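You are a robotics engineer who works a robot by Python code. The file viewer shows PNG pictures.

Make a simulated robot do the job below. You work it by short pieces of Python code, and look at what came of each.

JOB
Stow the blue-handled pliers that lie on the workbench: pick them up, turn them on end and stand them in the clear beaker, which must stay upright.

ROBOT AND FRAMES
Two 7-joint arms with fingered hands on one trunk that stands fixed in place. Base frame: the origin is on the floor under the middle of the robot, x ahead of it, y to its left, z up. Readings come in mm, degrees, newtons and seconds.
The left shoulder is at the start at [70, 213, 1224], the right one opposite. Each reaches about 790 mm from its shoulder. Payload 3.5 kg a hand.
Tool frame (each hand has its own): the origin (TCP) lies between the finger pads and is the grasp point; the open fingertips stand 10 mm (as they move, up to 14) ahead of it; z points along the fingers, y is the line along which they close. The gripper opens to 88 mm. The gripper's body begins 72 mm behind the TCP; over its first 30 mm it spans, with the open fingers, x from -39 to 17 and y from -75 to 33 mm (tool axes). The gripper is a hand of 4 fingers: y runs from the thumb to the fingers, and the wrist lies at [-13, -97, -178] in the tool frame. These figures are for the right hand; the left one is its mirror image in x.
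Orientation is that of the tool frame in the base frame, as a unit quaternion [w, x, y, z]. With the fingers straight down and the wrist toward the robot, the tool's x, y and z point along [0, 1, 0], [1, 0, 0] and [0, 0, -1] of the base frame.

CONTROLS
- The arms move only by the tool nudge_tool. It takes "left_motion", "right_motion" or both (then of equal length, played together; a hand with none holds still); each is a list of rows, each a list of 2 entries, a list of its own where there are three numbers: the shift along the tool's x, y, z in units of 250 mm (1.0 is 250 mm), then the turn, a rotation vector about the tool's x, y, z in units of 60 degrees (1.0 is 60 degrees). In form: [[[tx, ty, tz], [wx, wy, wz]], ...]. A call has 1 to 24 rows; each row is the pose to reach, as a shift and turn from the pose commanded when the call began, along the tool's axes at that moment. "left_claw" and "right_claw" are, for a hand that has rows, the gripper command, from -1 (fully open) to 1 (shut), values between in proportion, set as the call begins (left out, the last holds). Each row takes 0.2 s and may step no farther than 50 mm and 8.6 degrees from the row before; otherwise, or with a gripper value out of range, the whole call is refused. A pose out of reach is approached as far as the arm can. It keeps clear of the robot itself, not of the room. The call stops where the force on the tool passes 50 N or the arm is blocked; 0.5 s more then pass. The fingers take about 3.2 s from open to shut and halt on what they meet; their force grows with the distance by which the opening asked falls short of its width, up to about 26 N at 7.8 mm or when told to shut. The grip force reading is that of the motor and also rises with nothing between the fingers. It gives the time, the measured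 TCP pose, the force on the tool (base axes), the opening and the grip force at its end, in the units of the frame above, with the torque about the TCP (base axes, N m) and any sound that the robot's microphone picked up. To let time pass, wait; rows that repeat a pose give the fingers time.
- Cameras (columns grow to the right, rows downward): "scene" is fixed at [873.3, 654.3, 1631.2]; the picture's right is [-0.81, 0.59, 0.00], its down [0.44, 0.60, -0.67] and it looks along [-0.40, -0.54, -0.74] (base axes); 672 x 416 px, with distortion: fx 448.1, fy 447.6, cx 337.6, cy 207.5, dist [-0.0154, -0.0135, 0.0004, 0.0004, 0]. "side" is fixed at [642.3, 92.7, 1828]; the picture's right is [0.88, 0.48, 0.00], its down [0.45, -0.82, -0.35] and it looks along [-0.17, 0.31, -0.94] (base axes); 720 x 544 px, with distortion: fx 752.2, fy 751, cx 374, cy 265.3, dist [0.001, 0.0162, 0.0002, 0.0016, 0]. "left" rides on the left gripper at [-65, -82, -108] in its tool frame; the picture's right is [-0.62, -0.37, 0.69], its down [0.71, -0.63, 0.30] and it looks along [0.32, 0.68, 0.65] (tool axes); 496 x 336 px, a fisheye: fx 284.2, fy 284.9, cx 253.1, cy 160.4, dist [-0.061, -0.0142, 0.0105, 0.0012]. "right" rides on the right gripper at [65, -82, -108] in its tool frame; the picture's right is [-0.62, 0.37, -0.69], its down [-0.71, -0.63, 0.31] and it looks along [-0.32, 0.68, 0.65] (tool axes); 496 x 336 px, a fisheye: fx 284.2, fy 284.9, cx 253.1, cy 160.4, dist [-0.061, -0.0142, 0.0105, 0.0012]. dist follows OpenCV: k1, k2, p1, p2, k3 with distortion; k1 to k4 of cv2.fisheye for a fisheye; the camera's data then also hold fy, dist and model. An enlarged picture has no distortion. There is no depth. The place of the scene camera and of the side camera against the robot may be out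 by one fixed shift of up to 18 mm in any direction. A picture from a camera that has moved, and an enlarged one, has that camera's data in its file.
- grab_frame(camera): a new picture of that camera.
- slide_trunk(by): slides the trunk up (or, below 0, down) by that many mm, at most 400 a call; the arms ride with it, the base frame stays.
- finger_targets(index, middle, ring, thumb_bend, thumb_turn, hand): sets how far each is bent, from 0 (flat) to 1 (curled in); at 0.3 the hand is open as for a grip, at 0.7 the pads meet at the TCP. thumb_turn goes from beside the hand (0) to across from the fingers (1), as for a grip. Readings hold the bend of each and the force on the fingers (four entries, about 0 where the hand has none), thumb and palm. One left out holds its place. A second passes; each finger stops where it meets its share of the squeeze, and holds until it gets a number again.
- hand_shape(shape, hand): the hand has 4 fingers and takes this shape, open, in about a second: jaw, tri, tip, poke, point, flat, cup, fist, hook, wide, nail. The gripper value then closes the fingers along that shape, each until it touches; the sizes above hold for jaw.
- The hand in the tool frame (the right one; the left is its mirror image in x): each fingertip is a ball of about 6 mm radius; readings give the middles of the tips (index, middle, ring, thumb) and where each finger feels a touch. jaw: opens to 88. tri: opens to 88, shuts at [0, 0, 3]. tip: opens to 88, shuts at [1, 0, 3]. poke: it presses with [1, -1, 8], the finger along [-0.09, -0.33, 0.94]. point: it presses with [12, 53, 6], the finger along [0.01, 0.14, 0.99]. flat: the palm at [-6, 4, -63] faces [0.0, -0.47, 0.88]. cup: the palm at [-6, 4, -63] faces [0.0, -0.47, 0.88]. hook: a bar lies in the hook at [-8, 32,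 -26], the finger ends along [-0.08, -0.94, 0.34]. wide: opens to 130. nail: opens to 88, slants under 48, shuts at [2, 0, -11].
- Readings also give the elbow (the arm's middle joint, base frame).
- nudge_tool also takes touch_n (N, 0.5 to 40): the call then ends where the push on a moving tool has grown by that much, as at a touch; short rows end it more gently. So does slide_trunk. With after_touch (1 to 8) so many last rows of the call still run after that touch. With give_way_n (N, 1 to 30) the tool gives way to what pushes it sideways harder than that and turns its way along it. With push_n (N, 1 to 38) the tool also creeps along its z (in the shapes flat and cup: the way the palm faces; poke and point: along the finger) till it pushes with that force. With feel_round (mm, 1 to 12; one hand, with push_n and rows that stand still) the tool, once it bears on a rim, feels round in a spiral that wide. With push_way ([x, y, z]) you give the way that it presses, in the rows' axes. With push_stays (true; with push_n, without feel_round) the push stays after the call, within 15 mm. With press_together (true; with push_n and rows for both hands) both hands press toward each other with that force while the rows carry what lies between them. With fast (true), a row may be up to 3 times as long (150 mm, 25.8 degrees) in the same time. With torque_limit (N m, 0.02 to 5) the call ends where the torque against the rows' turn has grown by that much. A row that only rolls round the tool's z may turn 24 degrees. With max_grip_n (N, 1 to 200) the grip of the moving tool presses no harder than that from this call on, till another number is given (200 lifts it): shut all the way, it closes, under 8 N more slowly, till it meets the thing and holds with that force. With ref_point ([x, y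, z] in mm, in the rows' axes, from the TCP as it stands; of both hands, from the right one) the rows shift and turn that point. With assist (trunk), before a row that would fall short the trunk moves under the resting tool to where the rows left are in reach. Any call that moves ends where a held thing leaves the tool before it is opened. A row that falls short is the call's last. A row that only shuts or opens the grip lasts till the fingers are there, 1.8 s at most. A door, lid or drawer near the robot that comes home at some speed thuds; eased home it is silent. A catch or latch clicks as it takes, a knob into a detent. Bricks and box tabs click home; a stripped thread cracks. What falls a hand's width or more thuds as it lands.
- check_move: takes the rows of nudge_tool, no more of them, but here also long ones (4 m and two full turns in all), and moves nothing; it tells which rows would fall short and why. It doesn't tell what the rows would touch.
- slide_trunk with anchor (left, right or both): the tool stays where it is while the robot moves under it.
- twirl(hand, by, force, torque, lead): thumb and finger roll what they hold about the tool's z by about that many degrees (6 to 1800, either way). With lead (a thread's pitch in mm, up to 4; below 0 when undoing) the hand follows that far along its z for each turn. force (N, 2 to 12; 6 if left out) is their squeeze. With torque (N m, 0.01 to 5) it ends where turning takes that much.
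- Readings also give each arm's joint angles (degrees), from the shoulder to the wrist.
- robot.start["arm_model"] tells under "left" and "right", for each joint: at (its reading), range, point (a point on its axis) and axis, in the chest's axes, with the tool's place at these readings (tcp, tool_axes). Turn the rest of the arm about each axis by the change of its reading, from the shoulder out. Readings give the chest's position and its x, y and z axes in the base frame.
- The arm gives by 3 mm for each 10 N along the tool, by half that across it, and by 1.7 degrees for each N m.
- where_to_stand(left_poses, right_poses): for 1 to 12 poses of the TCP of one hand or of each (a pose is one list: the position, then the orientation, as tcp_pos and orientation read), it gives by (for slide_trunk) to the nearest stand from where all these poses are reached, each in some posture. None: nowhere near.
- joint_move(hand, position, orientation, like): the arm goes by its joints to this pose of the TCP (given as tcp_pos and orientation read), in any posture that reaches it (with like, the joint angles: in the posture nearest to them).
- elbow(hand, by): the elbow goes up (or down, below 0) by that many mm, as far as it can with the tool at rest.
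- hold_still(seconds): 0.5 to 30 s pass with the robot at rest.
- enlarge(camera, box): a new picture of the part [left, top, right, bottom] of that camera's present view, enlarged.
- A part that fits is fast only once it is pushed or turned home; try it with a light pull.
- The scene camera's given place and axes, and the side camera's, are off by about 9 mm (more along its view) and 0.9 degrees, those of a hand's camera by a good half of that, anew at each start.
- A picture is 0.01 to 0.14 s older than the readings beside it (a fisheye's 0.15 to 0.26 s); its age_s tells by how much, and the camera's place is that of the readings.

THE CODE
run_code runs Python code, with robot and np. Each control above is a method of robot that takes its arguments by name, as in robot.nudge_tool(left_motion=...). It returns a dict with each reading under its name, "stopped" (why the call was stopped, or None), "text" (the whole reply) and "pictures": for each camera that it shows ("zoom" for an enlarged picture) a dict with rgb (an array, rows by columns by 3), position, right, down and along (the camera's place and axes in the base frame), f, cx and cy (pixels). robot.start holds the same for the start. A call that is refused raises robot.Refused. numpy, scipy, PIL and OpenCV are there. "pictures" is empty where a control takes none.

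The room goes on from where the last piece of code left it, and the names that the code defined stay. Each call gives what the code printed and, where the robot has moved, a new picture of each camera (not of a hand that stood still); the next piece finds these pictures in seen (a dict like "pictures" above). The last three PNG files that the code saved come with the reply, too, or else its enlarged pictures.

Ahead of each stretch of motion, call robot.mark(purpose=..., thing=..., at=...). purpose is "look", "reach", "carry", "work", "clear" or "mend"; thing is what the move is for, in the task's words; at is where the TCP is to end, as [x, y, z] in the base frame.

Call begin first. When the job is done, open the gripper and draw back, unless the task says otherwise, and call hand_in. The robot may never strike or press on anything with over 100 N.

Request:
begin()

```text
The code runs in /workdir/runs/start0.
time: 0.0
left_tcp_pos: [409.2, 408.1, 1284.2]
left_orientation: [0.001, 0.707, 0.708, -0.001]
left_ft_force: [0.3, 0.4, -0.3]
left_torque: [-0.01, -0.01, 0.03]
left_opening: 87.6
left_grasp_force: 0.1
left_shape: jaw
left_bend: [0.3, 0.3, 0.3, 0.3, 0.97]
left_finger forces: [0.0, 0.1, 0.1, 0.0, 0.1, 0.1]
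left_fingertips: [[-4.8, 49.4, 2.1], [9.4, 50.5, 2.5], [22.5, 50.4, -0.4], [-0.5, -50.4, 0.7]]
left_joint angles: [164.3, -6.4, -68.3, 102.1, -65.2, -32.6, -5.8]
left_elbow: [162.1, 208.5, 1504.4]
right_tcp_pos: [491.4, 60.3, 1253.6]
right_orientation: [0.0, 0.706, 0.708, -0.002]
right_ft_force: [-0.8, 1.2, 0.0]
right_torque: [0.01, -0.02, -0.01]
right_opening: 87.5
right_grasp_force: 0.1
right_shape: jaw
right_bend: [0.3, 0.3, 0.3, 0.3, 0.97]
right_finger forces: [0.1, 0.0, 0.1, 0.0, 0.1, 0.1]
right_fingertips: [[4.8, 49.2, 1.6], [-9.0, 50.2, 2.7], [-23.5, 50.1, 0.6], [0.5, -50.5, 1.1]]
right_joint angles: [149.1, -6.6, 66.4, 79.1, 68.2, -26.3, -3.8]
right_elbow: [227.2, -155.4, 1466.8]
trunk travel left (down, up): [-787.0, 53.0]
chest position: [2.3, 1.1, 1223.5]
chest axes: [[1.0, 0.0, -0.0024], [0.0, 1.0, -0.0013], [0.0024, 0.0013, 1.0]]
at 0 s; pictures: scene, right, left, side
```

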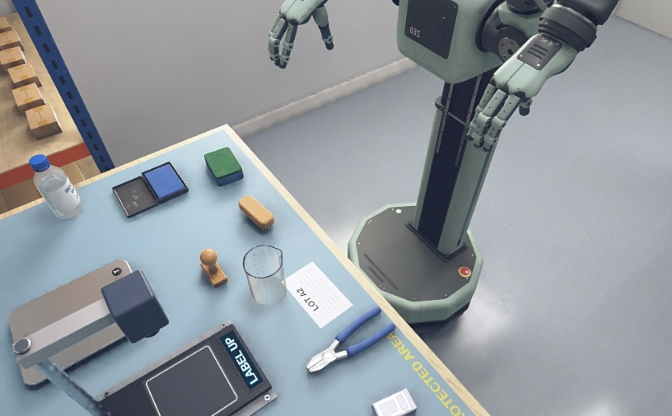

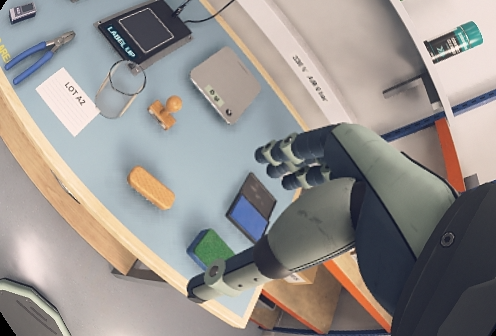

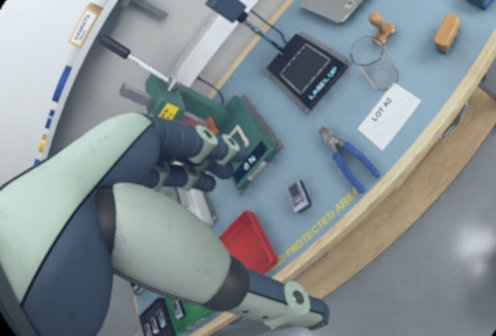

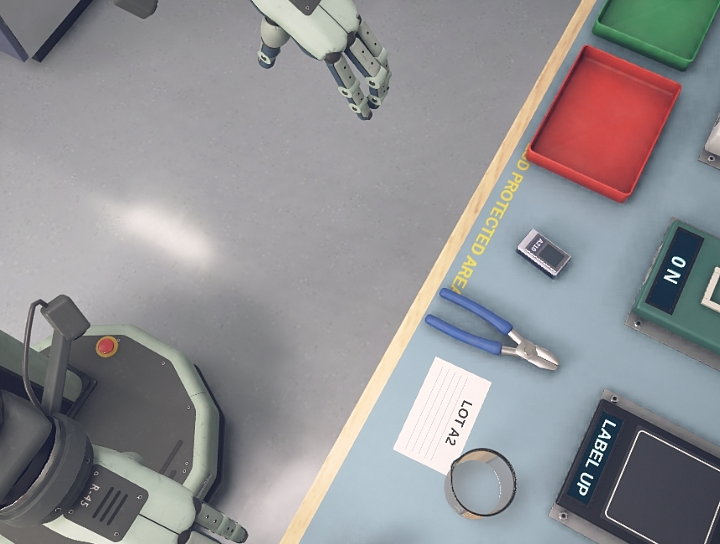

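```python
import pprint
from PIL import Image
print(robot.start.keys())
pprint.pprint(robot.start['arm_model'])
for k,p in robot.start['pictures'].items():
    print(k,{a:b for a,b in p.items() if a!='rgb'})
Z={}
Z['side_pl']=robot.enlarge(camera='side',box=[410,260,580,400])['pictures']['zoom']
Z['scene_pl']=robot.enlarge(camera='scene',box=[290,290,410,390])['pictures']['zoom']
Z['scene_bk']=robot.enlarge(camera='scene',box=[220,230,320,320])['pictures']['zoom']
for k,p in Z.items():
    print(k,p['rgb'].shape,{a:b for a,b in p.items() if a!='rgb'})
```

```text
dict_keys(['stopped', 'text', 'time', 'left_tcp_pos', 'left_orientation', 'left_ft_force', 'left_torque', 'left_opening', 'left_grasp_force', 'left_shape', 'left_bend', 'left_finger forces', 'left_fingertips', 'left_joint angles', 'left_elbow', 'right_tcp_pos', 'right_orientation', 'right_ft_force', 'right_torque', 'right_opening', 'right_grasp_force', 'right_shape', 'right_bend', 'right_finger forces', 'right_fingertips', 'right_joint angles', 'right_elbow', 'trunk travel left (down, up)', 'chest position', 'chest axes', 'pictures', 'arm_model'])
{'left': {'at': [164.27, -6.37, -68.27, 102.12, -65.18, -32.59, -5.84],
          'axis': [[0.0, -1.0, -0.0013],
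                   [-0.9632, -0.0004, 0.2688],
                   [-0.2671, 0.1121, -0.9571],
                   [-0.8837, 0.3677, 0.2897],
                   [0.3419, 0.0843, 0.936],
                   [0.0808, -0.9949, 0.0601],
                   [-0.6047, -0.001, 0.7965]],
          'point': [[67.0, 143.8, 0.5],
                    [67.0, 211.3, 0.6],
                    [90.7, 201.4, 85.3],
                    [157.0, 204.9, 283.1],
                    [237.7, 412.6, 265.8],
                    [305.4, 416.6, 240.7],
                    [338.7, 416.6, 196.9]],
          'range': [[-66.0, 170.0],
                    [-23.0, 147.0],
                    [-147.0, 147.0],
                    [2.0, 144.0],
                    [-84.0, 84.0],
                    [-115.0, 115.0],
                    [-172.0, 172.0]],
          'slides': [False, False, False, False, False, False, False],
          'tcp': [402.9, 404.2, 63.2],
          'tool_axes': [[0.0003, 1.0, 0.0015],
                        [1.0, -0.0003, 0.0036],
                        [0.0036, 0.0015, -1.0]]},
 'right': {'at': [149.12, -6.56, 66.4, 79.13, 68.2, -26.33, -3.8],
           'axis': [[0.0, -1.0, -0.0013],
                    [0.8595, 0.0007, -0.5111],
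                    [0.5078, 0.1131, 0.854],
                    [-0.811, 0.3971, 0.4296],
                    [-0.4439, 0.0606, -0.894],
                    [-0.0526, -0.9978, -0.0416],
                    [0.6049, 0.0013, -0.7963]],
           'point': [[67.0, -147.0, 0.1],
                     [67.0, -214.5, 0.0],
                     [112.0, -204.5, 75.7],
                     [225.3, -154.8, 243.6],
                     [322.6, 46.4, 241.3],
                     [387.2, 44.4, 209.0],
                     [420.5, 44.4, 165.2]],
           'range': [[-66.0, 170.0],
                     [-23.0, 147.0],
                     [-147.0, 147.0],
                     [2.0, 144.0],
                     [-84.0, 84.0],
                     [-115.0, 115.0],
                     [-172.0, 172.0]],
           'slides': [False, False, False, False, False, False, False],
           'tcp': [484.8, 57.2, 31.6],
           'tool_axes': [[-0.0001, 1.0, 0.0015],
                         [1.0, 0.0001, 0.0039],
                         [0.0039, 0.0015, -1.0]]}}
scene {'position': array([ 873.3,  654.3, 1631.2]), 'right': array([-0.8069,  0.5907,  0.    ]), 'down': array([ 0.438 ,  0.5983, -0.6709]), 'along': array([-0.3963, -0.5414, -0.7415]), 'f': 448.1, 'cx': 337.6, 'cy': 207.5, 'fy': 447.6, 'dist': array([-0.0154, -0.0135,  0.0004,  0.0004,  0.    ]), 'model': 'radial', 'age_s': 0.088}
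right {'position': array([ 408.4,  125.2, 1361.6]), 'right': array([ 0.368 , -0.6197,  0.6933]), 'down': array([-0.6306, -0.7142, -0.3036]), 'along': array([ 0.6833, -0.3255, -0.6536]), 'f': 284.2, 'cx': 253.1, 'cy': 160.4, 'fy': 284.9, 'dist': array([-0.061 , -0.0142,  0.0105,  0.0012]), 'model': 'fisheye', 'age_s': 0.193}
left {'position': array([ 327. ,  342.7, 1392.2]), 'right': array([-0.3668, -0.6232, -0.6907]), 'down': array([-0.6318,  0.7119, -0.3067]), 'along': array([ 0.6829,  0.3239, -0.6548]), 'f': 284.2, 'cx': 253.1, 'cy': 160.4, 'fy': 284.9, 'dist': array([-0.061 , -0.0142,  0.0105,  0.0012]), 'model': 'fisheye', 'age_s': 0.18}
side {'position': array([ 642.3,   92.7, 1828. ]), 'right': array([0.8781, 0.4785, 0.    ]), 'down': array([ 0.4482, -0.8223, -0.3506]), 'along': array([-0.1678,  0.3078, -0.9365]), 'f': 752.2, 'cx': 374.0, 'cy': 265.3, 'fy': 751.0, 'dist': array([0.001 , 0.0162, 0.0002, 0.0016, 0.    ]), 'model': 'radial', 'age_s': 0.063}
side_pl (546, 720, 3) {'position': array([ 642.3,   92.7, 1828. ]), 'right': array([0.8781, 0.4785, 0.    ]), 'down': array([ 0.4482, -0.8223, -0.3506]), 'along': array([-0.1678,  0.3078, -0.9365]), 'f': 2932.0, 'cx': -111.0, 'cy': 20.5, 'age_s': 0.063}
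scene_pl (416, 672, 3) {'position': array([ 873.3,  654.3, 1631.2]), 'right': array([-0.8069,  0.5907,  0.    ]), 'down': array([ 0.438 ,  0.5983, -0.6709]), 'along': array([-0.3963, -0.5414, -0.7415]), 'f': 1853.9, 'cx': 284.7, 'cy': -342.0, 'age_s': 0.088}
scene_bk (416, 672, 3) {'position': array([ 873.3,  654.3, 1631.2]), 'right': array([-0.8069,  0.5907,  0.    ]), 'down': array([ 0.438 ,  0.5983, -0.6709]), 'along': array([-0.3963, -0.5414, -0.7415]), 'f': 2064.1, 'cx': 647.9, 'cy': -103.9, 'age_s': 0.088}
at 0 s; pictures: 002_zoom.png, 003_zoom.png, 004_zoom.png
```

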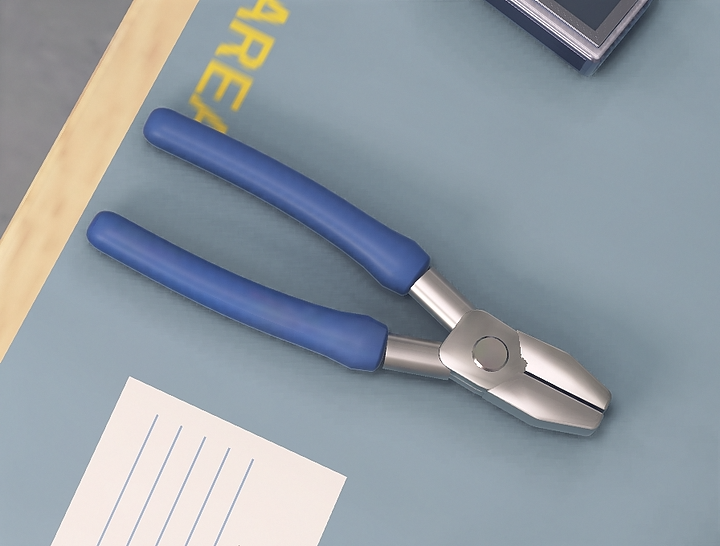

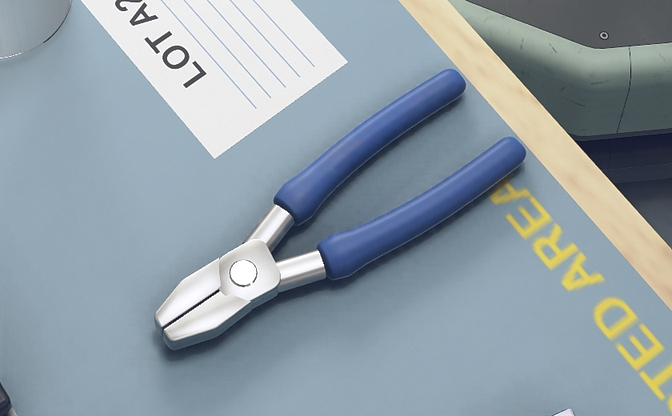

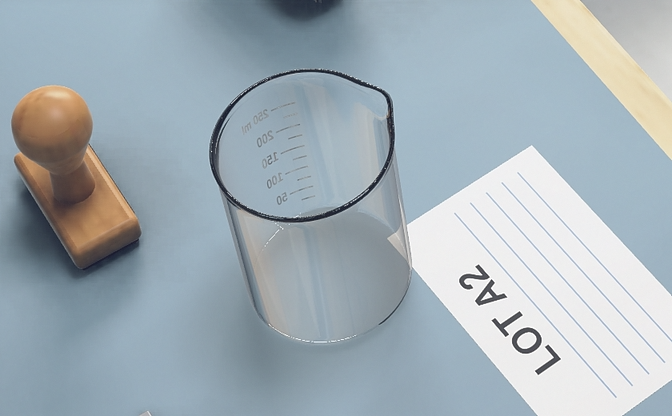

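```python
Z['side_bk']=robot.enlarge(camera='side',box=[380,350,580,530])['pictures']['zoom']
Z['right_a']=robot.enlarge(camera='right',box=[0,20,170,145])['pictures']['zoom']
Z['left_a']=robot.enlarge(camera='left',box=[290,25,450,205])['pictures']['zoom']
for k,p in Z.items():
    print(k,p['rgb'].shape,{a:b for a,b in p.items() if a!='rgb'})
```

```text
side_pl (546, 720, 3) {'position': array([ 642.3,   92.7, 1828. ]), 'right': array([0.8781, 0.4785, 0.    ]), 'down': array([ 0.4482, -0.8223, -0.3506]), 'along': array([-0.1678,  0.3078, -0.9365]), 'f': 2932.0, 'cx': -111.0, 'cy': 20.5, 'age_s': 0.063}
scene_pl (416, 672, 3) {'position': array([ 873.3,  654.3, 1631.2]), 'right': array([-0.8069,  0.5907,  0.    ]), 'down': array([ 0.438 ,  0.5983, -0.6709]), 'along': array([-0.3963, -0.5414, -0.7415]), 'f': 1853.9, 'cx': 284.7, 'cy': -342.0, 'age_s': 0.088}
scene_bk (416, 672, 3) {'position': array([ 873.3,  654.3, 1631.2]), 'right': array([-0.8069,  0.5907,  0.    ]), 'down': array([ 0.438 ,  0.5983, -0.6709]), 'along': array([-0.3963, -0.5414, -0.7415]), 'f': 2064.1, 'cx': 647.9, 'cy': -103.9, 'age_s': 0.088}
side_bk (546, 720, 3) {'position': array([ 642.3,   92.7, 1828. ]), 'right': array([0.8781, 0.4785, 0.    ]), 'down': array([ 0.4482, -0.8223, -0.3506]), 'along': array([-0.1678,  0.3078, -0.9365]), 'f': 2280.7, 'cx': 39.2, 'cy': -257.1, 'age_s': 0.063}
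right_a (496, 496, 3) {'position': array([ 408.4,  125.2, 1361.6]), 'right': array([ 0.368 , -0.6197,  0.6933]), 'down': array([-0.6306, -0.7142, -0.3036]), 'along': array([ 0.6833, -0.3255, -0.6536]), 'f': 352.1, 'cx': 602.4, 'cy': 424.3, 'age_s': 0.193}
left_a (496, 496, 3) {'position': array([ 327. ,  342.7, 1392.2]), 'right': array([-0.3668, -0.6232, -0.6907]), 'down': array([-0.6318,  0.7119, -0.3067]), 'along': array([ 0.6829,  0.3239, -0.6548]), 'f': 556.3, 'cx': -69.3, 'cy': 384.5, 'age_s': 0.18}
at 0 s; pictures: 005_zoom.png, 006_zoom.png, 007_zoom.png
```

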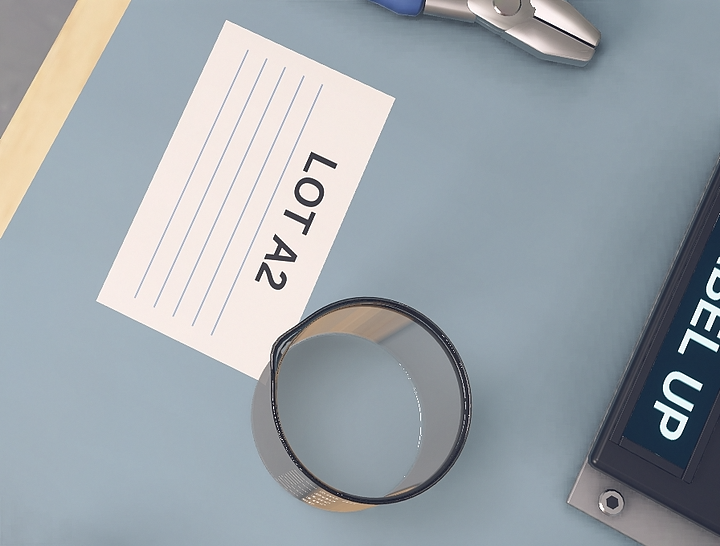

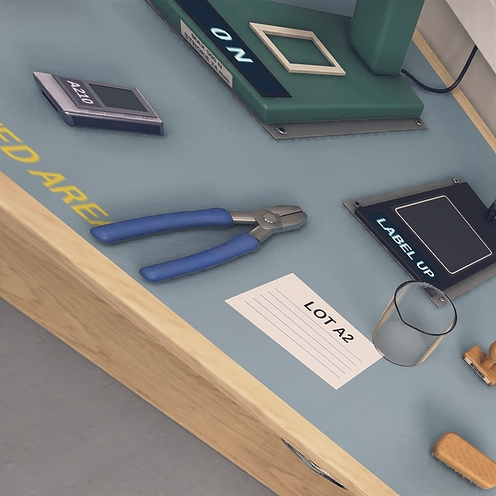

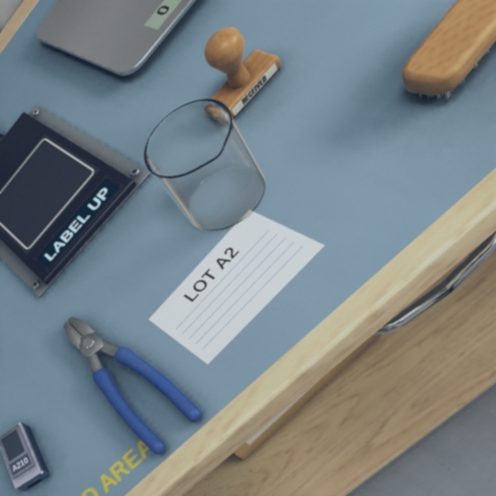

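```python
from scipy.spatial.transform import Rotation as Rot
from scipy.optimize import least_squares
import cv2
def ray(p,uv):
    u,v=uv
    if 'dist' in p and p.get('model')=='fisheye':
        K=np.array([[p['f'],0,p['cx']],[0,p['fy'],p['cy']],[0,0,1]])
        x,y=cv2.fisheye.undistortPoints(np.array([[[u,v]]],float),K,np.array(p['dist'],float))[0,0]
    elif 'dist' in p:
        K=np.array([[p['f'],0,p['cx']],[0,p['fy'],p['cy']],[0,0,1]])
        x,y=cv2.undistortPoints(np.array([[[u,v]]],float),K,np.array(p['dist'],float))[0,0]
    else:
        x=(u-p['cx'])/p['f'];y=(v-p['cy'])/p['f']
    d=x*p['right']+y*p['down']+p['along']
    return np.array(p['position'],float),d/np.linalg.norm(d)
def tri(rs):
    A=np.zeros((3,3));b=np.zeros(3)
    for o,d in rs:
        M=np.eye(3)-np.outer(d,d);A+=M;b+=M@o
    X=np.linalg.solve(A,b)
    return X,[round(float(np.linalg.norm(np.cross(X-o,d))),1) for o,d in rs]
def onz(p,uv,z):
    o,d=ray(p,uv);return o+d*(z-o[2])/d[2]
np.set_printoptions(precision=1,suppress=True)
obs={'A':{'side_bk':(226,20),'scene_pl':(347,63),'right_a':(224,300),'left_a':(207,364)},
'B':{'side_bk':(395,98),'scene_pl':(215,158),'right_a':(293,273),'left_a':(149,319)},
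'C':{'side_bk':(96,301),'scene_bk':(532,145),'right_a':(336,389),'left_a':(324,245)},
'piv':{'side_pl':(490,354),'scene_pl':(243,272),'right_a':(271,217),'left_a':(88,341)}}
for k,o in obs.items():
    print(k,tri([ray(Z[c],uv) for c,uv in o.items()]))
    print('  fixed',tri([ray(Z[c],uv) for c,uv in o.items() if c[0]=='s']))
    print('  hands',tri([ray(Z[c],uv) for c,uv in o.items() if c[0]!='s']))
Z['scene_rh']=robot.enlarge(camera='scene',box=[250,0,360,80])['pictures']['zoom']
Z['scene_lh']=robot.enlarge(camera='scene',box=[450,80,550,160])['pictures']['zoom']
Z['side_lh']=robot.enlarge(camera='side',box=[240,10,400,130])['pictures']['zoom']
```

```text
A (array([597.9, 334. , 890.1]), [6.4, 5.9, 8.0, 4.6])
  fixed (array([601.8, 329.1, 893.1]), [1.0, 1.0])
  hands (array([590.2, 337. , 898.9]), [1.1, 1.1])
B (array([674.2, 337.3, 892.1]), [6.5, 5.0, 7.3, 3.5])
  fixed (array([677.3, 332.8, 895.5]), [1.8, 1.8])
  hands (array([666.4, 340.1, 899.2]), [0.4, 0.4])
C (array([604.1, 205.2, 890.1]), [6.2, 3.3, 9.0, 3.2])
  fixed (array([607.2, 202. , 892.1]), [2.0, 2.0])
  hands (array([591.4, 209.4, 910.1]), [1.1, 1.1])
piv (array([697.4, 392.3, 908.2]), [6.8, 5.3, 7.0, 4.7])
  fixed (array([700.3, 387. , 910.2]), [1.5, 1.5])
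  hands (array([691.5, 396. , 912.1]), [0.6, 0.6])
at 0 s; pictures: 008_zoom.png, 009_zoom.png, 010_zoom.png
```

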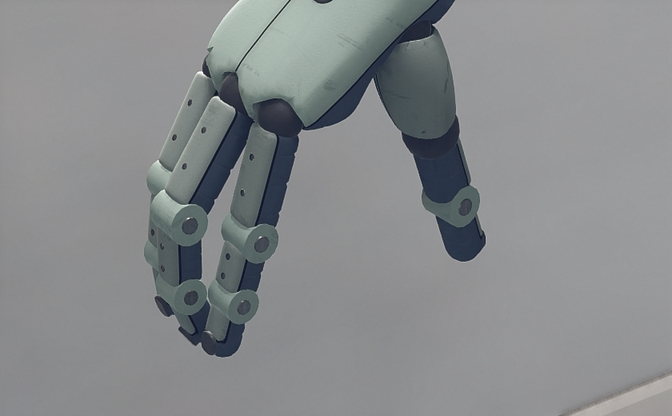

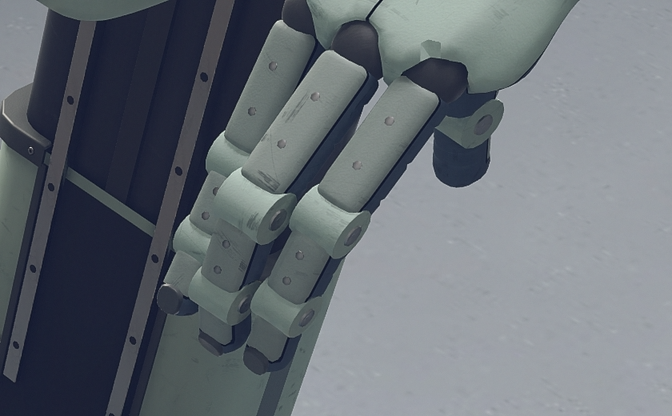

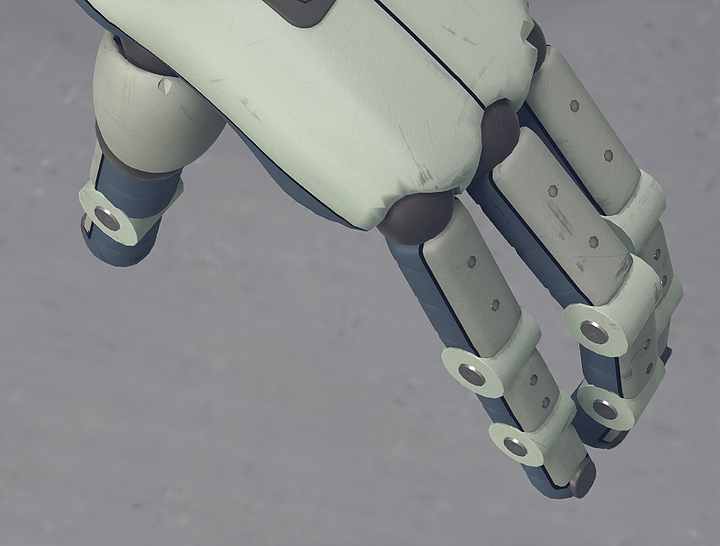

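```python
Z['left_f']=robot.enlarge(camera='left',box=[170,100,270,200])['pictures']['zoom']
Z['left_t']=robot.enlarge(camera='left',box=[260,255,340,335])['pictures']['zoom']
Z['side_rh']=robot.enlarge(camera='side',box=[160,470,260,544])['pictures']['zoom']
S=robot.start
def Rq(q): return Rot.from_quat([q[1],q[2],q[3],q[0]]).as_matrix()
def qR(R):
    q=Rot.from_matrix(R).as_quat();return [float(q[3]),float(q[0]),float(q[1]),float(q[2])]
def proj(p,X):
    d=np.atleast_2d(np.array(X,float))-p['position']
    c=np.stack([d@p['right'],d@p['down'],d@p['along']],1)
    if 'dist' in p:
        K=np.array([[p['f'],0,p['cx']],[0,p['fy'],p['cy']],[0,0,1]])
        if p['model']=='fisheye':
            return cv2.fisheye.projectPoints(c[None],np.zeros(3),np.zeros(3),K,np.array(p['dist'],float))[0].reshape(-1,2)
        return cv2.projectPoints(c,np.zeros(3),np.zeros(3),K,np.array(p['dist'],float))[0].reshape(-1,2)
    return np.stack([p['cx']+p['f']*c[:,0]/c[:,2],p['cy']+p['f']*c[:,1]/c[:,2]],1)
def tips(r,h): return np.array(r[h+'_tcp_pos'])+np.array(r[h+'_fingertips'])@Rq(r[h+'_orientation']).T
TL=tips(S,'left');TR=tips(S,'right')
for k,T in [('scene_rh',TR),('scene_lh',TL),('side_lh',TL),('side_rh',TR),('left_f',TL),('left_t',TL)]:
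    print(k,proj(Z[k],T).tolist())
```

```text
scene_rh [[254.56212862423922, 306.6697954994288], [229.2539366632446, 292.743985045533], [205.29201440021296, 268.0562250850469], [499.26326393969066, 207.99414894217443]]
scene_lh [[265.693879143229, 258.55471755037763], [308.0109476439846, 291.6292169407343], [355.09095565639717, 310.3528221638525], [540.388677375249, 119.75223262052737]]
side_lh [[536.1446849755679, 376.14774292536003], [577.3813301175918, 323.60696915758285], [609.8330214905068, 263.2114044775667], [95.40529287006296, 144.70169201314536]]
side_rh [[529.6738169785309, 298.9772545998544], [466.7505375758692, 431.14003006429743], [383.66707374102134, 565.9620126569755], [-306.98762832089574, -142.90551550001283]]
left_f [[339.86955341921964, 254.77882607822752], [277.9901434251525, 324.7113189944979], [208.0757898921197, 384.8268973468364], [685.3556801870618, 1000.6935652209008]]
left_t [[-59.09907924235278, -451.93145151246983], [-113.69991441664692, -390.22477849450036], [-175.39058169903473, -337.1803040022887], [245.74919039151868, 206.24495530702995]]
at 0 s; pictures: 011_zoom.png, 012_zoom.png, 013_zoom.png
```

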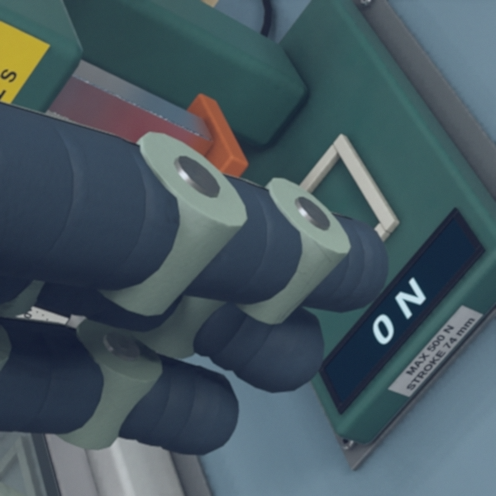

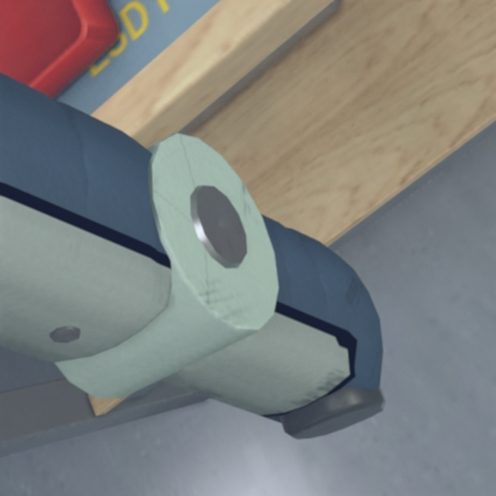

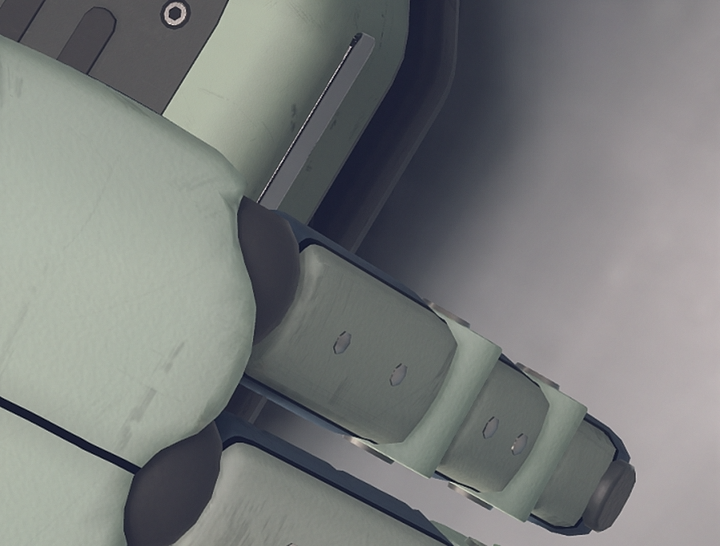

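```python
Z['side_lab']=robot.enlarge(camera='side',box=[500,300,720,544])['pictures']['zoom']
Z['scene_lab']=robot.enlarge(camera='scene',box=[180,300,320,416])['pictures']['zoom']
Z['left_b']=robot.enlarge(camera='left',box=[225,45,385,225])['pictures']['zoom']
for k in ['left_f','left_t','left_b']: print(k,Z[k]['f'],Z[k]['cx'],Z[k]['cy'])
```

```text
left_f 1342.4 414.1 300.6
left_t 1184.5 6.4 -411.5
left_b 673.8 97.6 324.2
at 0 s; pictures: 014_zoom.png, 015_zoom.png, 016_zoom.png
```

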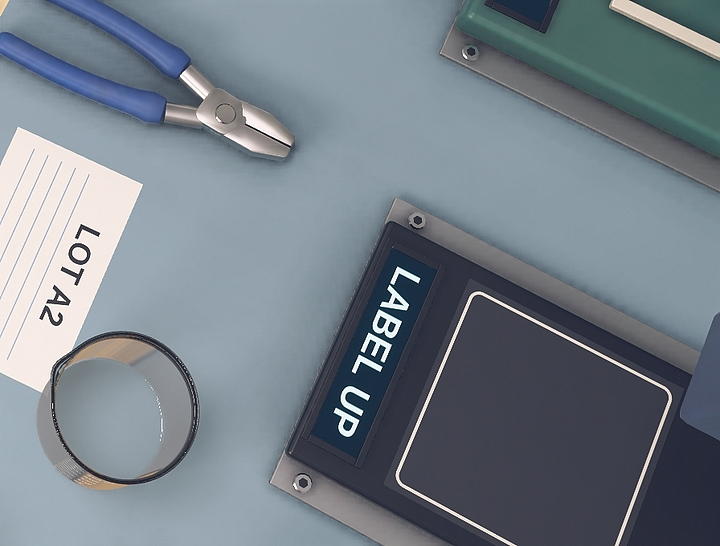

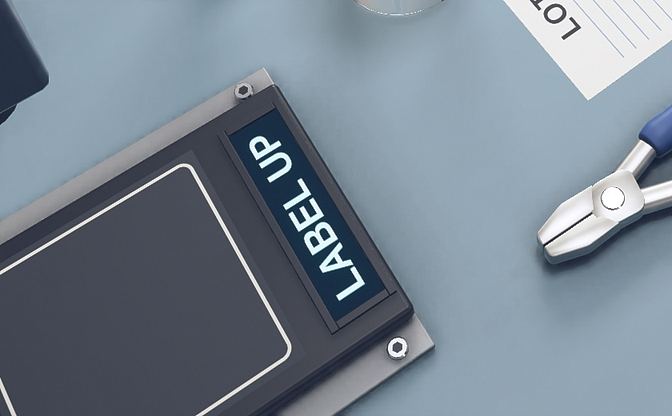

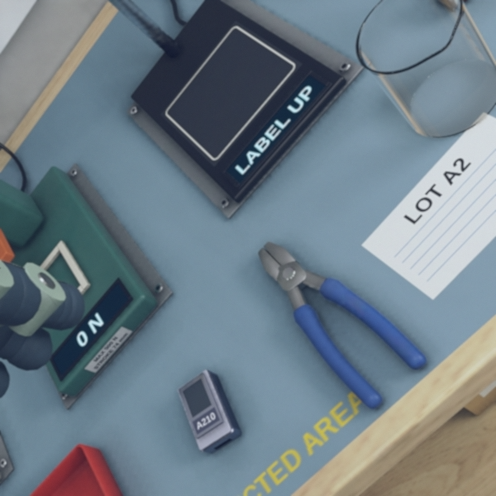

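```python
Z['right_f']=robot.enlarge(camera='right',box=[170,120,340,320])['pictures']['zoom']
Z['scene_far']=robot.enlarge(camera='scene',box=[90,110,300,245])['pictures']['zoom']
Z['right_b']=robot.enlarge(camera='right',box=[30,5,200,145])['pictures']['zoom']
print(proj(Z['right_f'],TR))
```

```text
[[274.7  65.3]
 [299.9  96.6]
 [331.9 127.2]
 [118.6 397.5]]
at 0 s; pictures: 017_zoom.png, 018_zoom.png, 019_zoom.png
```

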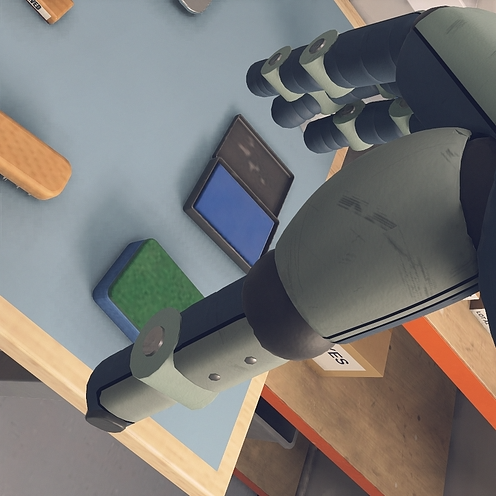

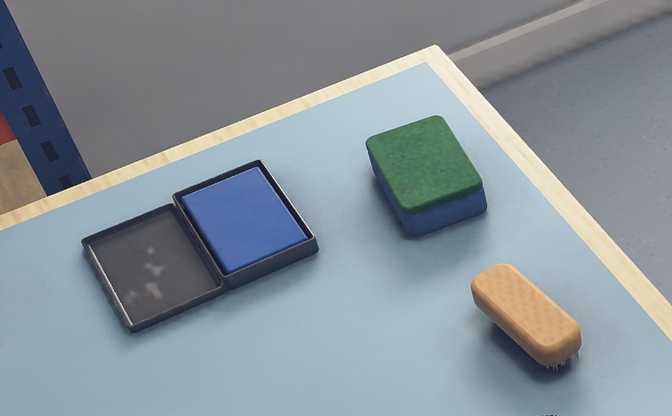

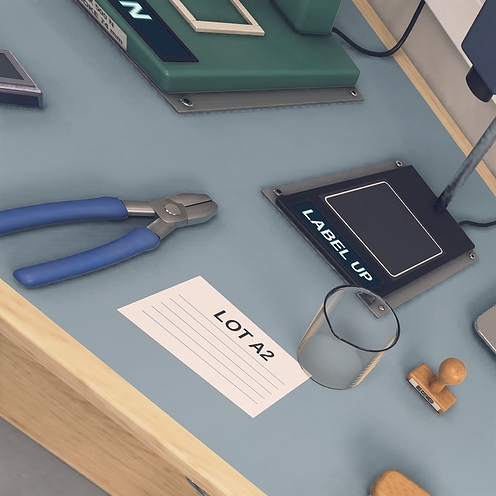

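```python
obs={'A':{'side_bk':(226,20),'scene_pl':(347,63),'right_b':(117,309),'left_b':(433,299)},
'B':{'side_bk':(395,98),'scene_pl':(215,158),'right_b':(200.5,275.5),'left_b':(362,245)},
'C':{'side_bk':(96,301),'scene_bk':(532,145),'right_b':(253,417.5),'left_a':(324,245)},
'piv':{'side_pl':(490,354),'scene_pl':(243,272),'right_b':(173,208),'left_b':(288,272)},
's1':{'side_lab':(418,220),'scene_lab':(397.5,347.5),'right_b':(278,191),'left_b':(226,203)},
's2':{'side_lab':(303,483),'scene_lab':(243.5,90),'left_b':(347,67)},
's3':{'side_lab':(471,52),'right_b':(186,100),'left_b':(159,288)},
's4':{'right_b':(399,163),'left_b':(133,110)},
's5':{'right_b':(353,92),'left_b':(74,172)},
'mat':{'scene_far':(426,62),'right_f':(217,471)},
'ink':{'scene_far':(82,240),'right_f':(239,115)},
'knob':{'scene_bk':(52,124),'right_b':(452,371),'left_a':(224,47)},
}
known=[('scene_rh',(226,342),TR[0]),('scene_rh',(464,245),TR[3]),
('scene_lh',(180,297),TL[0]),('scene_lh',(224,335),TL[1]),('scene_lh',(270,353),TL[2]),('scene_lh',(461,164),TL[3]),
('side_lh',(556,472),TL[0]),('side_lh',(600,422),TL[1]),('side_lh',(122,238),TL[3]),('side_rh',(575,478),TR[0]),
('left_f',(338,265),TL[0]),('left_f',(274,342),TL[1]),('left_f',(190,403),TL[2]),('left_t',(280,320),TL[3]),
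('right_f',(265,78),TR[0]),('right_f',(288,111),TR[1]),('right_f',(322,136),TR[2]),('right_f',(116,393),TR[3])]
cams=['scene','side','left','right']
def adj(p,c):
    R=Rot.from_rotvec(np.radians(c[3:6])).as_matrix()
    q=dict(p);q['position']=p['position']+c[:3]
    for a in('right','down','along'):q[a]=R@p[a]
    return q
names=list(obs)
X0=np.array([tri([ray(Z[c],uv) for c,uv in obs[k].items()])[0] for k in names])
def res(x):
    C=dict(zip(cams,x[:24].reshape(4,6)));sh=x[24:27];X=dict(zip(names,x[27:].reshape(-1,3)))
    r=[]
    for k in names:
        for c,uv in obs[k].items():
            o,d=ray(adj(Z[c],C[c.split('_')[0]]),uv)
            r+=list(np.cross(X[k]-o,d)/(0.5 if c[0]=='s' else 0.8))
    for c,uv,P in known:
        o,d=ray(adj(Z[c],C[c.split('_')[0]]),uv)
        r+=list(np.cross(P-o,d)/1.5)
    for c in cams:
        if c[0]=='s': r+=list((C[c][:3]-sh)/7)+list(C[c][3:]/0.6)
        else: r+=list(C[c][:3]/3.5)+list(C[c][3:]/0.35)
    r+=list(sh/8)
    r+=[(X['A'][2]-X['B'][2])/.3,(X['A'][2]-X['C'][2])/.3,(X['A'][2]-X['mat'][2])/.7,(X['s1'][2]-X['s2'][2])/.3,(X['s1'][2]-X['s4'][2])/.3,(X['s3'][2]-X['s5'][2])/.3]
    return np.array(r)
sol=least_squares(res,np.r_[np.zeros(27),X0.ravel()])
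CAL=dict(zip(cams,sol.x[:24].reshape(4,6)))
np.set_printoptions(precision=2,suppress=True)
print(sol.cost,CAL,sol.x[24:27])
cov=np.linalg.inv(sol.jac.T@sol.jac);sd=np.sqrt(np.diag(cov))
for i,k in enumerate(names):print(k,sol.x[27+3*i:30+3*i],sd[27+3*i:30+3*i])
def ZC(k):return adj(Z[k],CAL[k.split('_')[0]])
for c,uv,P in known:
    o,d=ray(ZC(c),uv);print(c,round(np.linalg.norm(np.cross(P-o,d)),1),end='; ')
```

```text
1099.075553836222 {'scene': array([ 21.98,  10.31, -21.93,  -0.52,   4.52,  -0.01]), 'side': array([  2.3 ,  -5.88, -17.06,   2.41,   1.66,   0.4 ]), 'left': array([ 5.33, -2.28, -7.44,  1.57, -0.52,  0.41]), 'right': array([-28.93,  25.58,  24.17,  -1.67,  -1.98,  -0.06])} [  8.78   1.6  -14.1 ]
A [579.28 348.39 928.64] [1.32 1.01 1.73]
B [652.46 352.86 928.63] [1.44 1.04 1.74]
C [585.28 226.55 928.59] [1.29 1.04 1.73]
piv [675.18 405.37 941.97] [1.49 1.07 1.86]
s1 [787.81 404.75 933.63] [1.77 1.18 2.02]
s2 [786.03 255.64 933.16] [1.69 1.19 2.02]
s3 [777.17 503.45 939.18] [1.94 1.47 2.41]
s4 [1008.33  408.04  933.61] [3.06 1.7  2.04]
s5 [1019.24  507.82  939.14] [3.6  2.02 2.43]
mat [ 534.14 -258.68  928.99] [1.73 2.82 1.87]
ink [ 835.88 -109.28  978.04] [1.93 2.04 2.13]
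knob [756.12 146.77 982.47] [1.54 1.24 1.82]
scene_rh 2.3; scene_rh 4.3; scene_lh 8.3; scene_lh 7.5; scene_lh 7.3; scene_lh 6.6; side_lh 2.4; side_lh 1.9; side_lh 1.7; side_rh 6.1; left_f 0.5; left_f 0.9; left_f 1.8; left_t 4.5; right_f 6.8; right_f 3.7; right_f 5.0; right_f 15.0;
at 0 s; pictures: none, as the robot has not moved
```

```python
obs['ink']={'scene_far':(131,328),'right_f':(239,115)}
X0=np.array([tri([ray(Z[c],uv) for c,uv in obs[k].items()])[0] for k in names])
sol=least_squares(res,np.r_[np.zeros(27),X0.ravel()],loss='soft_l1')
CAL=dict(zip(cams,sol.x[:24].reshape(4,6)))
print(sol.cost,CAL,sol.x[24:27])
cov=np.linalg.inv(sol.jac.T@sol.jac);sd=np.sqrt(np.diag(cov))
for i,k in enumerate(names):print(k,sol.x[27+3*i:30+3*i],sd[27+3*i:30+3*i],tri([ray(ZC(c),uv) for c,uv in obs[k].items()])[1])
for c,uv,P in known:
    o,d=ray(ZC(c),uv);print(c,round(np.linalg.norm(np.cross(P-o,d)),1),end='; ')
```

```text
22.57889718565591 {'scene': array([-6.86, 15.48, 18.42,  0.23,  0.22,  0.39]), 'side': array([-9.67, 10.73,  4.07,  0.24,  0.22,  0.04]), 'left': array([11.44,  2.34, -7.33,  0.3 ,  0.44,  0.13]), 'right': array([-5.08,  5.07,  8.78, -0.42, -0.33,  0.2 ])} [-6.2  10.16  6.41]
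A [589.84 342.03 902.71] [1.81 1.29 2.24] [0.4, 0.2, 0.4, 0.1]
B [665.43 345.92 902.74] [1.93 1.31 2.26] [0.2, 0.3, 0.7, 0.3]
C [596.18 215.11 902.75] [1.76 1.36 2.24] [0.3, 0.1, 0.3, 0.4]
piv [688.34 400.44 917.1 ] [1.95 1.32 2.41] [0.3, 0.2, 0.3, 0.0]
s1 [806.14 398.84 908.8 ] [2.27 1.44 2.73] [0.5, 0.3, 0.7, 1.0]
s2 [805.89 242.26 908.77] [2.18 1.51 2.73] [0.6, 0.6, 0.6]
s3 [796.5  503.16 908.79] [2.45 1.72 3.26] [0.4, 0.7, 0.5]
s4 [1019.24  400.33  908.79] [3.91 1.99 2.75] [0.8, 0.8]
s5 [1037.73  504.31  908.79] [4.43 2.34 3.27] [0.5, 0.5]
mat [ 551.51 -278.23  902.73] [2.18 3.57 2.36] [0.2, 0.2]
ink [ 860.99 -116.1   909.01] [2.52 2.53 2.91] [0.2, 0.2]
knob [770.98 130.52 964.23] [1.94 1.51 2.4 ] [0.2, 0.8, 0.7]
scene_rh 1.0; scene_rh 0.5; scene_lh 1.7; scene_lh 0.6; scene_lh 0.3; scene_lh 0.8; side_lh 0.7; side_lh 0.7; side_lh 0.7; side_rh 0.7; left_f 0.3; left_f 0.5; left_f 0.9; left_t 0.7; right_f 0.2; right_f 1.1; right_f 1.1; right_f 1.0;
at 0 s; pictures: none, as the robot has not moved
```

```python
ZT=902.7
# pliers points
P={'endL':((163,128),(510,152)),'endR':((106,231),(449,84)),'colL':((401,266),(338,258)),'colR':((362,342),(299,199)),'tip':((604,411),(163,327))}
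for k,(a,b) in P.items():print(k,tri([ray(ZC('side_pl'),a),ray(ZC('scene_pl'),b)]))
# beaker rim
rim={'side_bk':[(365,300),(420,316),(455,352),(468,400),(455,452),(420,488),(375,501),(325,490),(290,458),(275,415),(320,310)],
'scene_bk':[(213,155),(225,112),(260,81),(310,70),(350,78),(391,150),(370,189),(335,212),(295,220),(255,213),(224,188)],
'left_a':[(146,157),(158,124),(203,99),(175,177),(205,166)],
'right_b':[(325,303),(350,286),(399,327),(377,351),(340,338)]}
def rr(x):
    r=[]
    for k,pts in rim.items():
        for uv in pts:r.append(np.linalg.norm(onz(ZC(k),uv,x[2])[:2]-x[:2])-x[3])
    return r
s=least_squares(rr,[700,200,1000,35]);print('rim',s.x,np.abs(s.fun).max());RIM=s.x
for k,pts in {'side_bk':[(251,415),(265,470),(300,501),(345,512)],'scene_bk':[(330,345),(280,335),(385,321),(410,280)]}.items():
    for uv in pts:print(k,np.linalg.norm(onz(ZC(k),uv,ZT)[:2]-RIM[:2]))
def ortho(p,z,x0,x1,y0,y1,s=4):
    xs=np.arange(x0,x1,1/s);ys=np.arange(y1,y0,-1/s)
    G=np.stack(list(np.meshgrid(xs,ys))+[np.full((len(ys),len(xs)),z)],-1)
    uv=proj(p,G.reshape(-1,3)).reshape(len(ys),len(xs),2).astype(np.float32)
    im=cv2.remap(np.ascontiguousarray(p['rgb']),uv[...,0],uv[...,1],cv2.INTER_LINEAR)
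    for x in range(x0,x1,10):
        cv2.line(im,((x-x0)*s,0),((x-x0)*s,im.shape[0]),(255,0,0) if x%50==0 else (90,90,90),1)
        if x%20==0:cv2.putText(im,str(x),((x-x0)*s+2,12),0,.4,(0,0,0))
    for y in range(y0,y1,10):
        cv2.line(im,(0,(y1-y)*s),(im.shape[1],(y1-y)*s),(255,0,0) if y%50==0 else (90,90,90),1)
        cv2.putText(im,str(y),(2,(y1-y)*s-2),0,.4,(0,0,0))
    return im
Image.fromarray(np.vstack([ortho(ZC('side_pl'),910,540,750,350,450,5),ortho(ZC('scene_pl'),910,540,750,350,450,5)])).save('o.png')
```

```text
endL (array([561.37, 421.07, 909.29]), [0.0, 0.0])
endR (array([561.43, 380.13, 909.01]), [0.5, 0.5])
colL (array([650.87, 415.82, 909.2 ]), [0.1, 0.1])
colR (array([650.03, 386.06, 912.06]), [0.7, 0.7])
tip (array([727.6 , 400.66, 917.12]), [0.1, 0.1])
rim [700.67 220.05 996.5   34.87] 2.006086531771899
side_bk 33.98670212700475
side_bk 34.58643577157615
side_bk 34.04676916263924
side_bk 34.09964350539268
scene_bk 34.18056256068237
scene_bk 34.26372673049892
scene_bk 33.74488105407198
scene_bk 33.775399463347746
at 0 s; pictures: o.png
```

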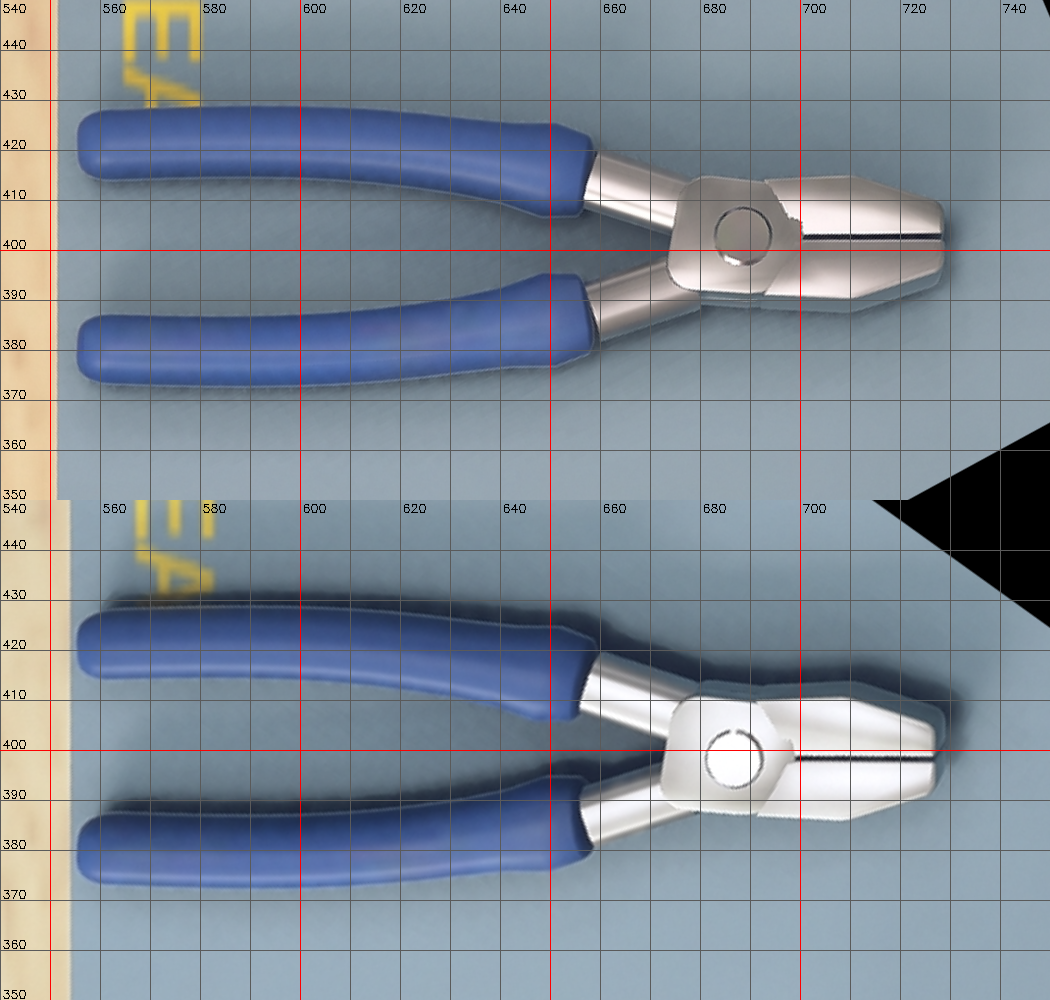

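```python
from scipy.spatial.transform import Slerp
def Rz(a):return Rot.from_euler('z',a,degrees=True).as_matrix()
def Ry(a):return Rot.from_euler('y',a,degrees=True).as_matrix()
def Rx(a):return Rot.from_euler('x',a,degrees=True).as_matrix()
def rows_from(p0,R0,poses):
    return [[(R0.T@(np.array(p)-p0)/250).tolist(),(np.degrees(Rot.from_matrix(R0.T@R).as_rotvec())/60).tolist()] for p,R in poses]
def pose(r,h='left'):return np.array(r[h+'_tcp_pos'],float),Rq(r[h+'_orientation'])
def slerp(Ra,Rb,t):return Ra@Rot.from_rotvec(Rot.from_matrix(Ra.T@Rb).as_rotvec()*t).as_matrix()
p0,R0=pose(S)
Rdown=np.array([[0,1,0],[1,0,0],[0,0,-1.]]).T
tilt=7
RG=Ry(-tilt)@Rz(90)@Rdown
print(RG)
PG=np.array([611,400.7,916.])
AM=S['arm_model']['left']
def fk(q):
    R=np.eye(3);t=np.zeros(3);pts=[]
    for i in range(7):
        a=np.array(AM['axis'][i]);p=np.array(AM['point'][i])
        pts.append(R@p+t)
        Ri=Rot.from_rotvec(a/np.linalg.norm(a)*np.radians(q[i]-AM['at'][i])).as_matrix()
        t=R@(p-Ri@p)+t;R=R@Ri
    c=np.array(S['chest position'])
    return R@np.array(AM['tcp'])+t+c,R@np.array(AM['tool_axes']).T,np.array(pts)+c
lo,hi=np.array(AM['range']).T
def ik(p,R,q0):
    def f(q):
        a,b,_=fk(q);return np.r_[a-p,300*Rot.from_matrix(b.T@R).as_rotvec(),0.02*(q-q0)]
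    s=least_squares(f,np.clip(q0,lo+.1,hi-.1),bounds=(lo,hi));return s.x,np.linalg.norm(s.fun[:6])
q=np.array(AM['at'])
for t in np.linspace(0,1,15):q,e=ik(p0+(PG-p0)*t,slerp(R0,RG,t),q)
print('grasp',q,e,fk(q)[2][3]);qg=q
for yaw in(-70,-90,-110,-130):
    RF=Rz(yaw)@Ry(90)@RG
    PF=np.array([700.7,220,1140.])
    q=qg
    for t in np.linspace(0,1,15):q,e=ik(PG+(PF-PG)*t,slerp(RG,RF,t),q)
    print(yaw,'over',q,round(e,1),fk(q)[2][3],fk(q)[2][5])
    q,e=ik(PF-[0,0,117],RF,q);print('   in',q,round(e,1),fk(q)[2][3])
    r=robot.check_move(left_motion=rows_from(p0,R0,[(PG+[0,0,45],RG),(PG,RG),(PG+[0,0,60],RG),((PG+PF)/2+[0,0,70],slerp(RG,RF,.5)),(PF,RF),(PF-[0,0,117],RF)]))
    print(r['text'])
```

```text
[[-0.99  0.    0.12]
 [ 0.    1.    0.  ]
 [-0.12  0.   -0.99]]
grasp [100.05  -9.45 -37.76  62.95  -1.82 -35.22  96.54] 0.0042565509568497795 [ 362.78  181.42 1253.52]
-70 over [ 85.59 -23.   -85.61  10.8    0.01 -81.11   9.05] 32.9 [ 351.31  123.67 1200.62] [ 631.55   33.31 1177.58]
   in [ 74.45 -22.66 -89.07  11.2    0.04 -78.15  19.56] 49.2 [ 342.48  125.49 1148.12]
left hand would fall short: row 4, 5, 6 (row 4: the arm is stretched; short by 3.0 mm and 1.0 degrees; no clear posture reaches the last pose from here; with assist the robot looks for a place from which the rows are in reach)
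left fingertips at the last pose, as now bent (base frame): [[744.0, 236.0, 1018.0], [744.0, 239.0, 1031.0], [745.0, 238.0, 1046.0], [652.0, 202.0, 1023.0]]
-90 over [ 79.37 -21.   -62.86   2.    54.96 -56.77 -45.78] 0.0 [ 346.91  130.75 1159.11] [ 603.82   45.04 1174.18]
   in [ 69.75 -22.49 -83.14  11.07  28.19 -61.06  -6.63] 0.1 [ 334.49  126.16 1123.13]
left hand would fall short: row 4 (row 4: the arm would meet the robot's body; short by 65.0 mm and 26.0 degrees; another posture of the arm reaches the last pose; with assist the robot looks for a place from which the rows are in reach)
left fingertips at the last pose, as now bent (base frame): [[748.0, 220.0, 1018.0], [749.0, 222.0, 1031.0], [749.0, 221.0, 1046.0], [649.0, 219.0, 1023.0]]
-110 over [117.27 -23.     3.36  68.13  55.02  14.   -46.76] 0.0 [ 323.23   95.43 1323.05] [ 549.82   88.73 1174.17]
   in [ 96.42 -22.96  -0.64  54.04  59.29  18.81 -43.68] 0.0 [ 342.74   97.6  1226.26]
left hand would fall short: row 4, 5, 6 (row 4: the arm would meet the robot's body; short by 83.0 mm and 37.0 degrees; another posture of the arm reaches the last pose; with assist the robot looks for a place from which the rows are in reach)
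left fingertips at the last pose, as now bent (base frame): [[745.0, 203.0, 1017.0], [747.0, 205.0, 1031.0], [747.0, 204.0, 1046.0], [652.0, 236.0, 1023.0]]
-130 over [126.92 -23.    -5.78  89.97  30.27  34.93 -44.17] 0.0 [ 304.4    99.61 1365.37] [ 514.02  148.25 1174.18]
   in [106.87 -20.56  -4.71  79.22  41.43  42.31 -39.72] 0.0 [ 342.83  110.96 1277.44]
left hand would fall short: row 4 (row 4: the arm would meet the robot's body; short by 80.0 mm and 39.0 degrees; another posture of the arm reaches the last pose; with assist the robot looks for a place from which the rows are in reach)
left fingertips at the last pose, as now bent (base frame): [[737.0, 188.0, 1017.0], [740.0, 189.0, 1031.0], [739.0, 188.0, 1045.0], [661.0, 251.0, 1023.0]]
at 0 s; pictures: scene, side
```

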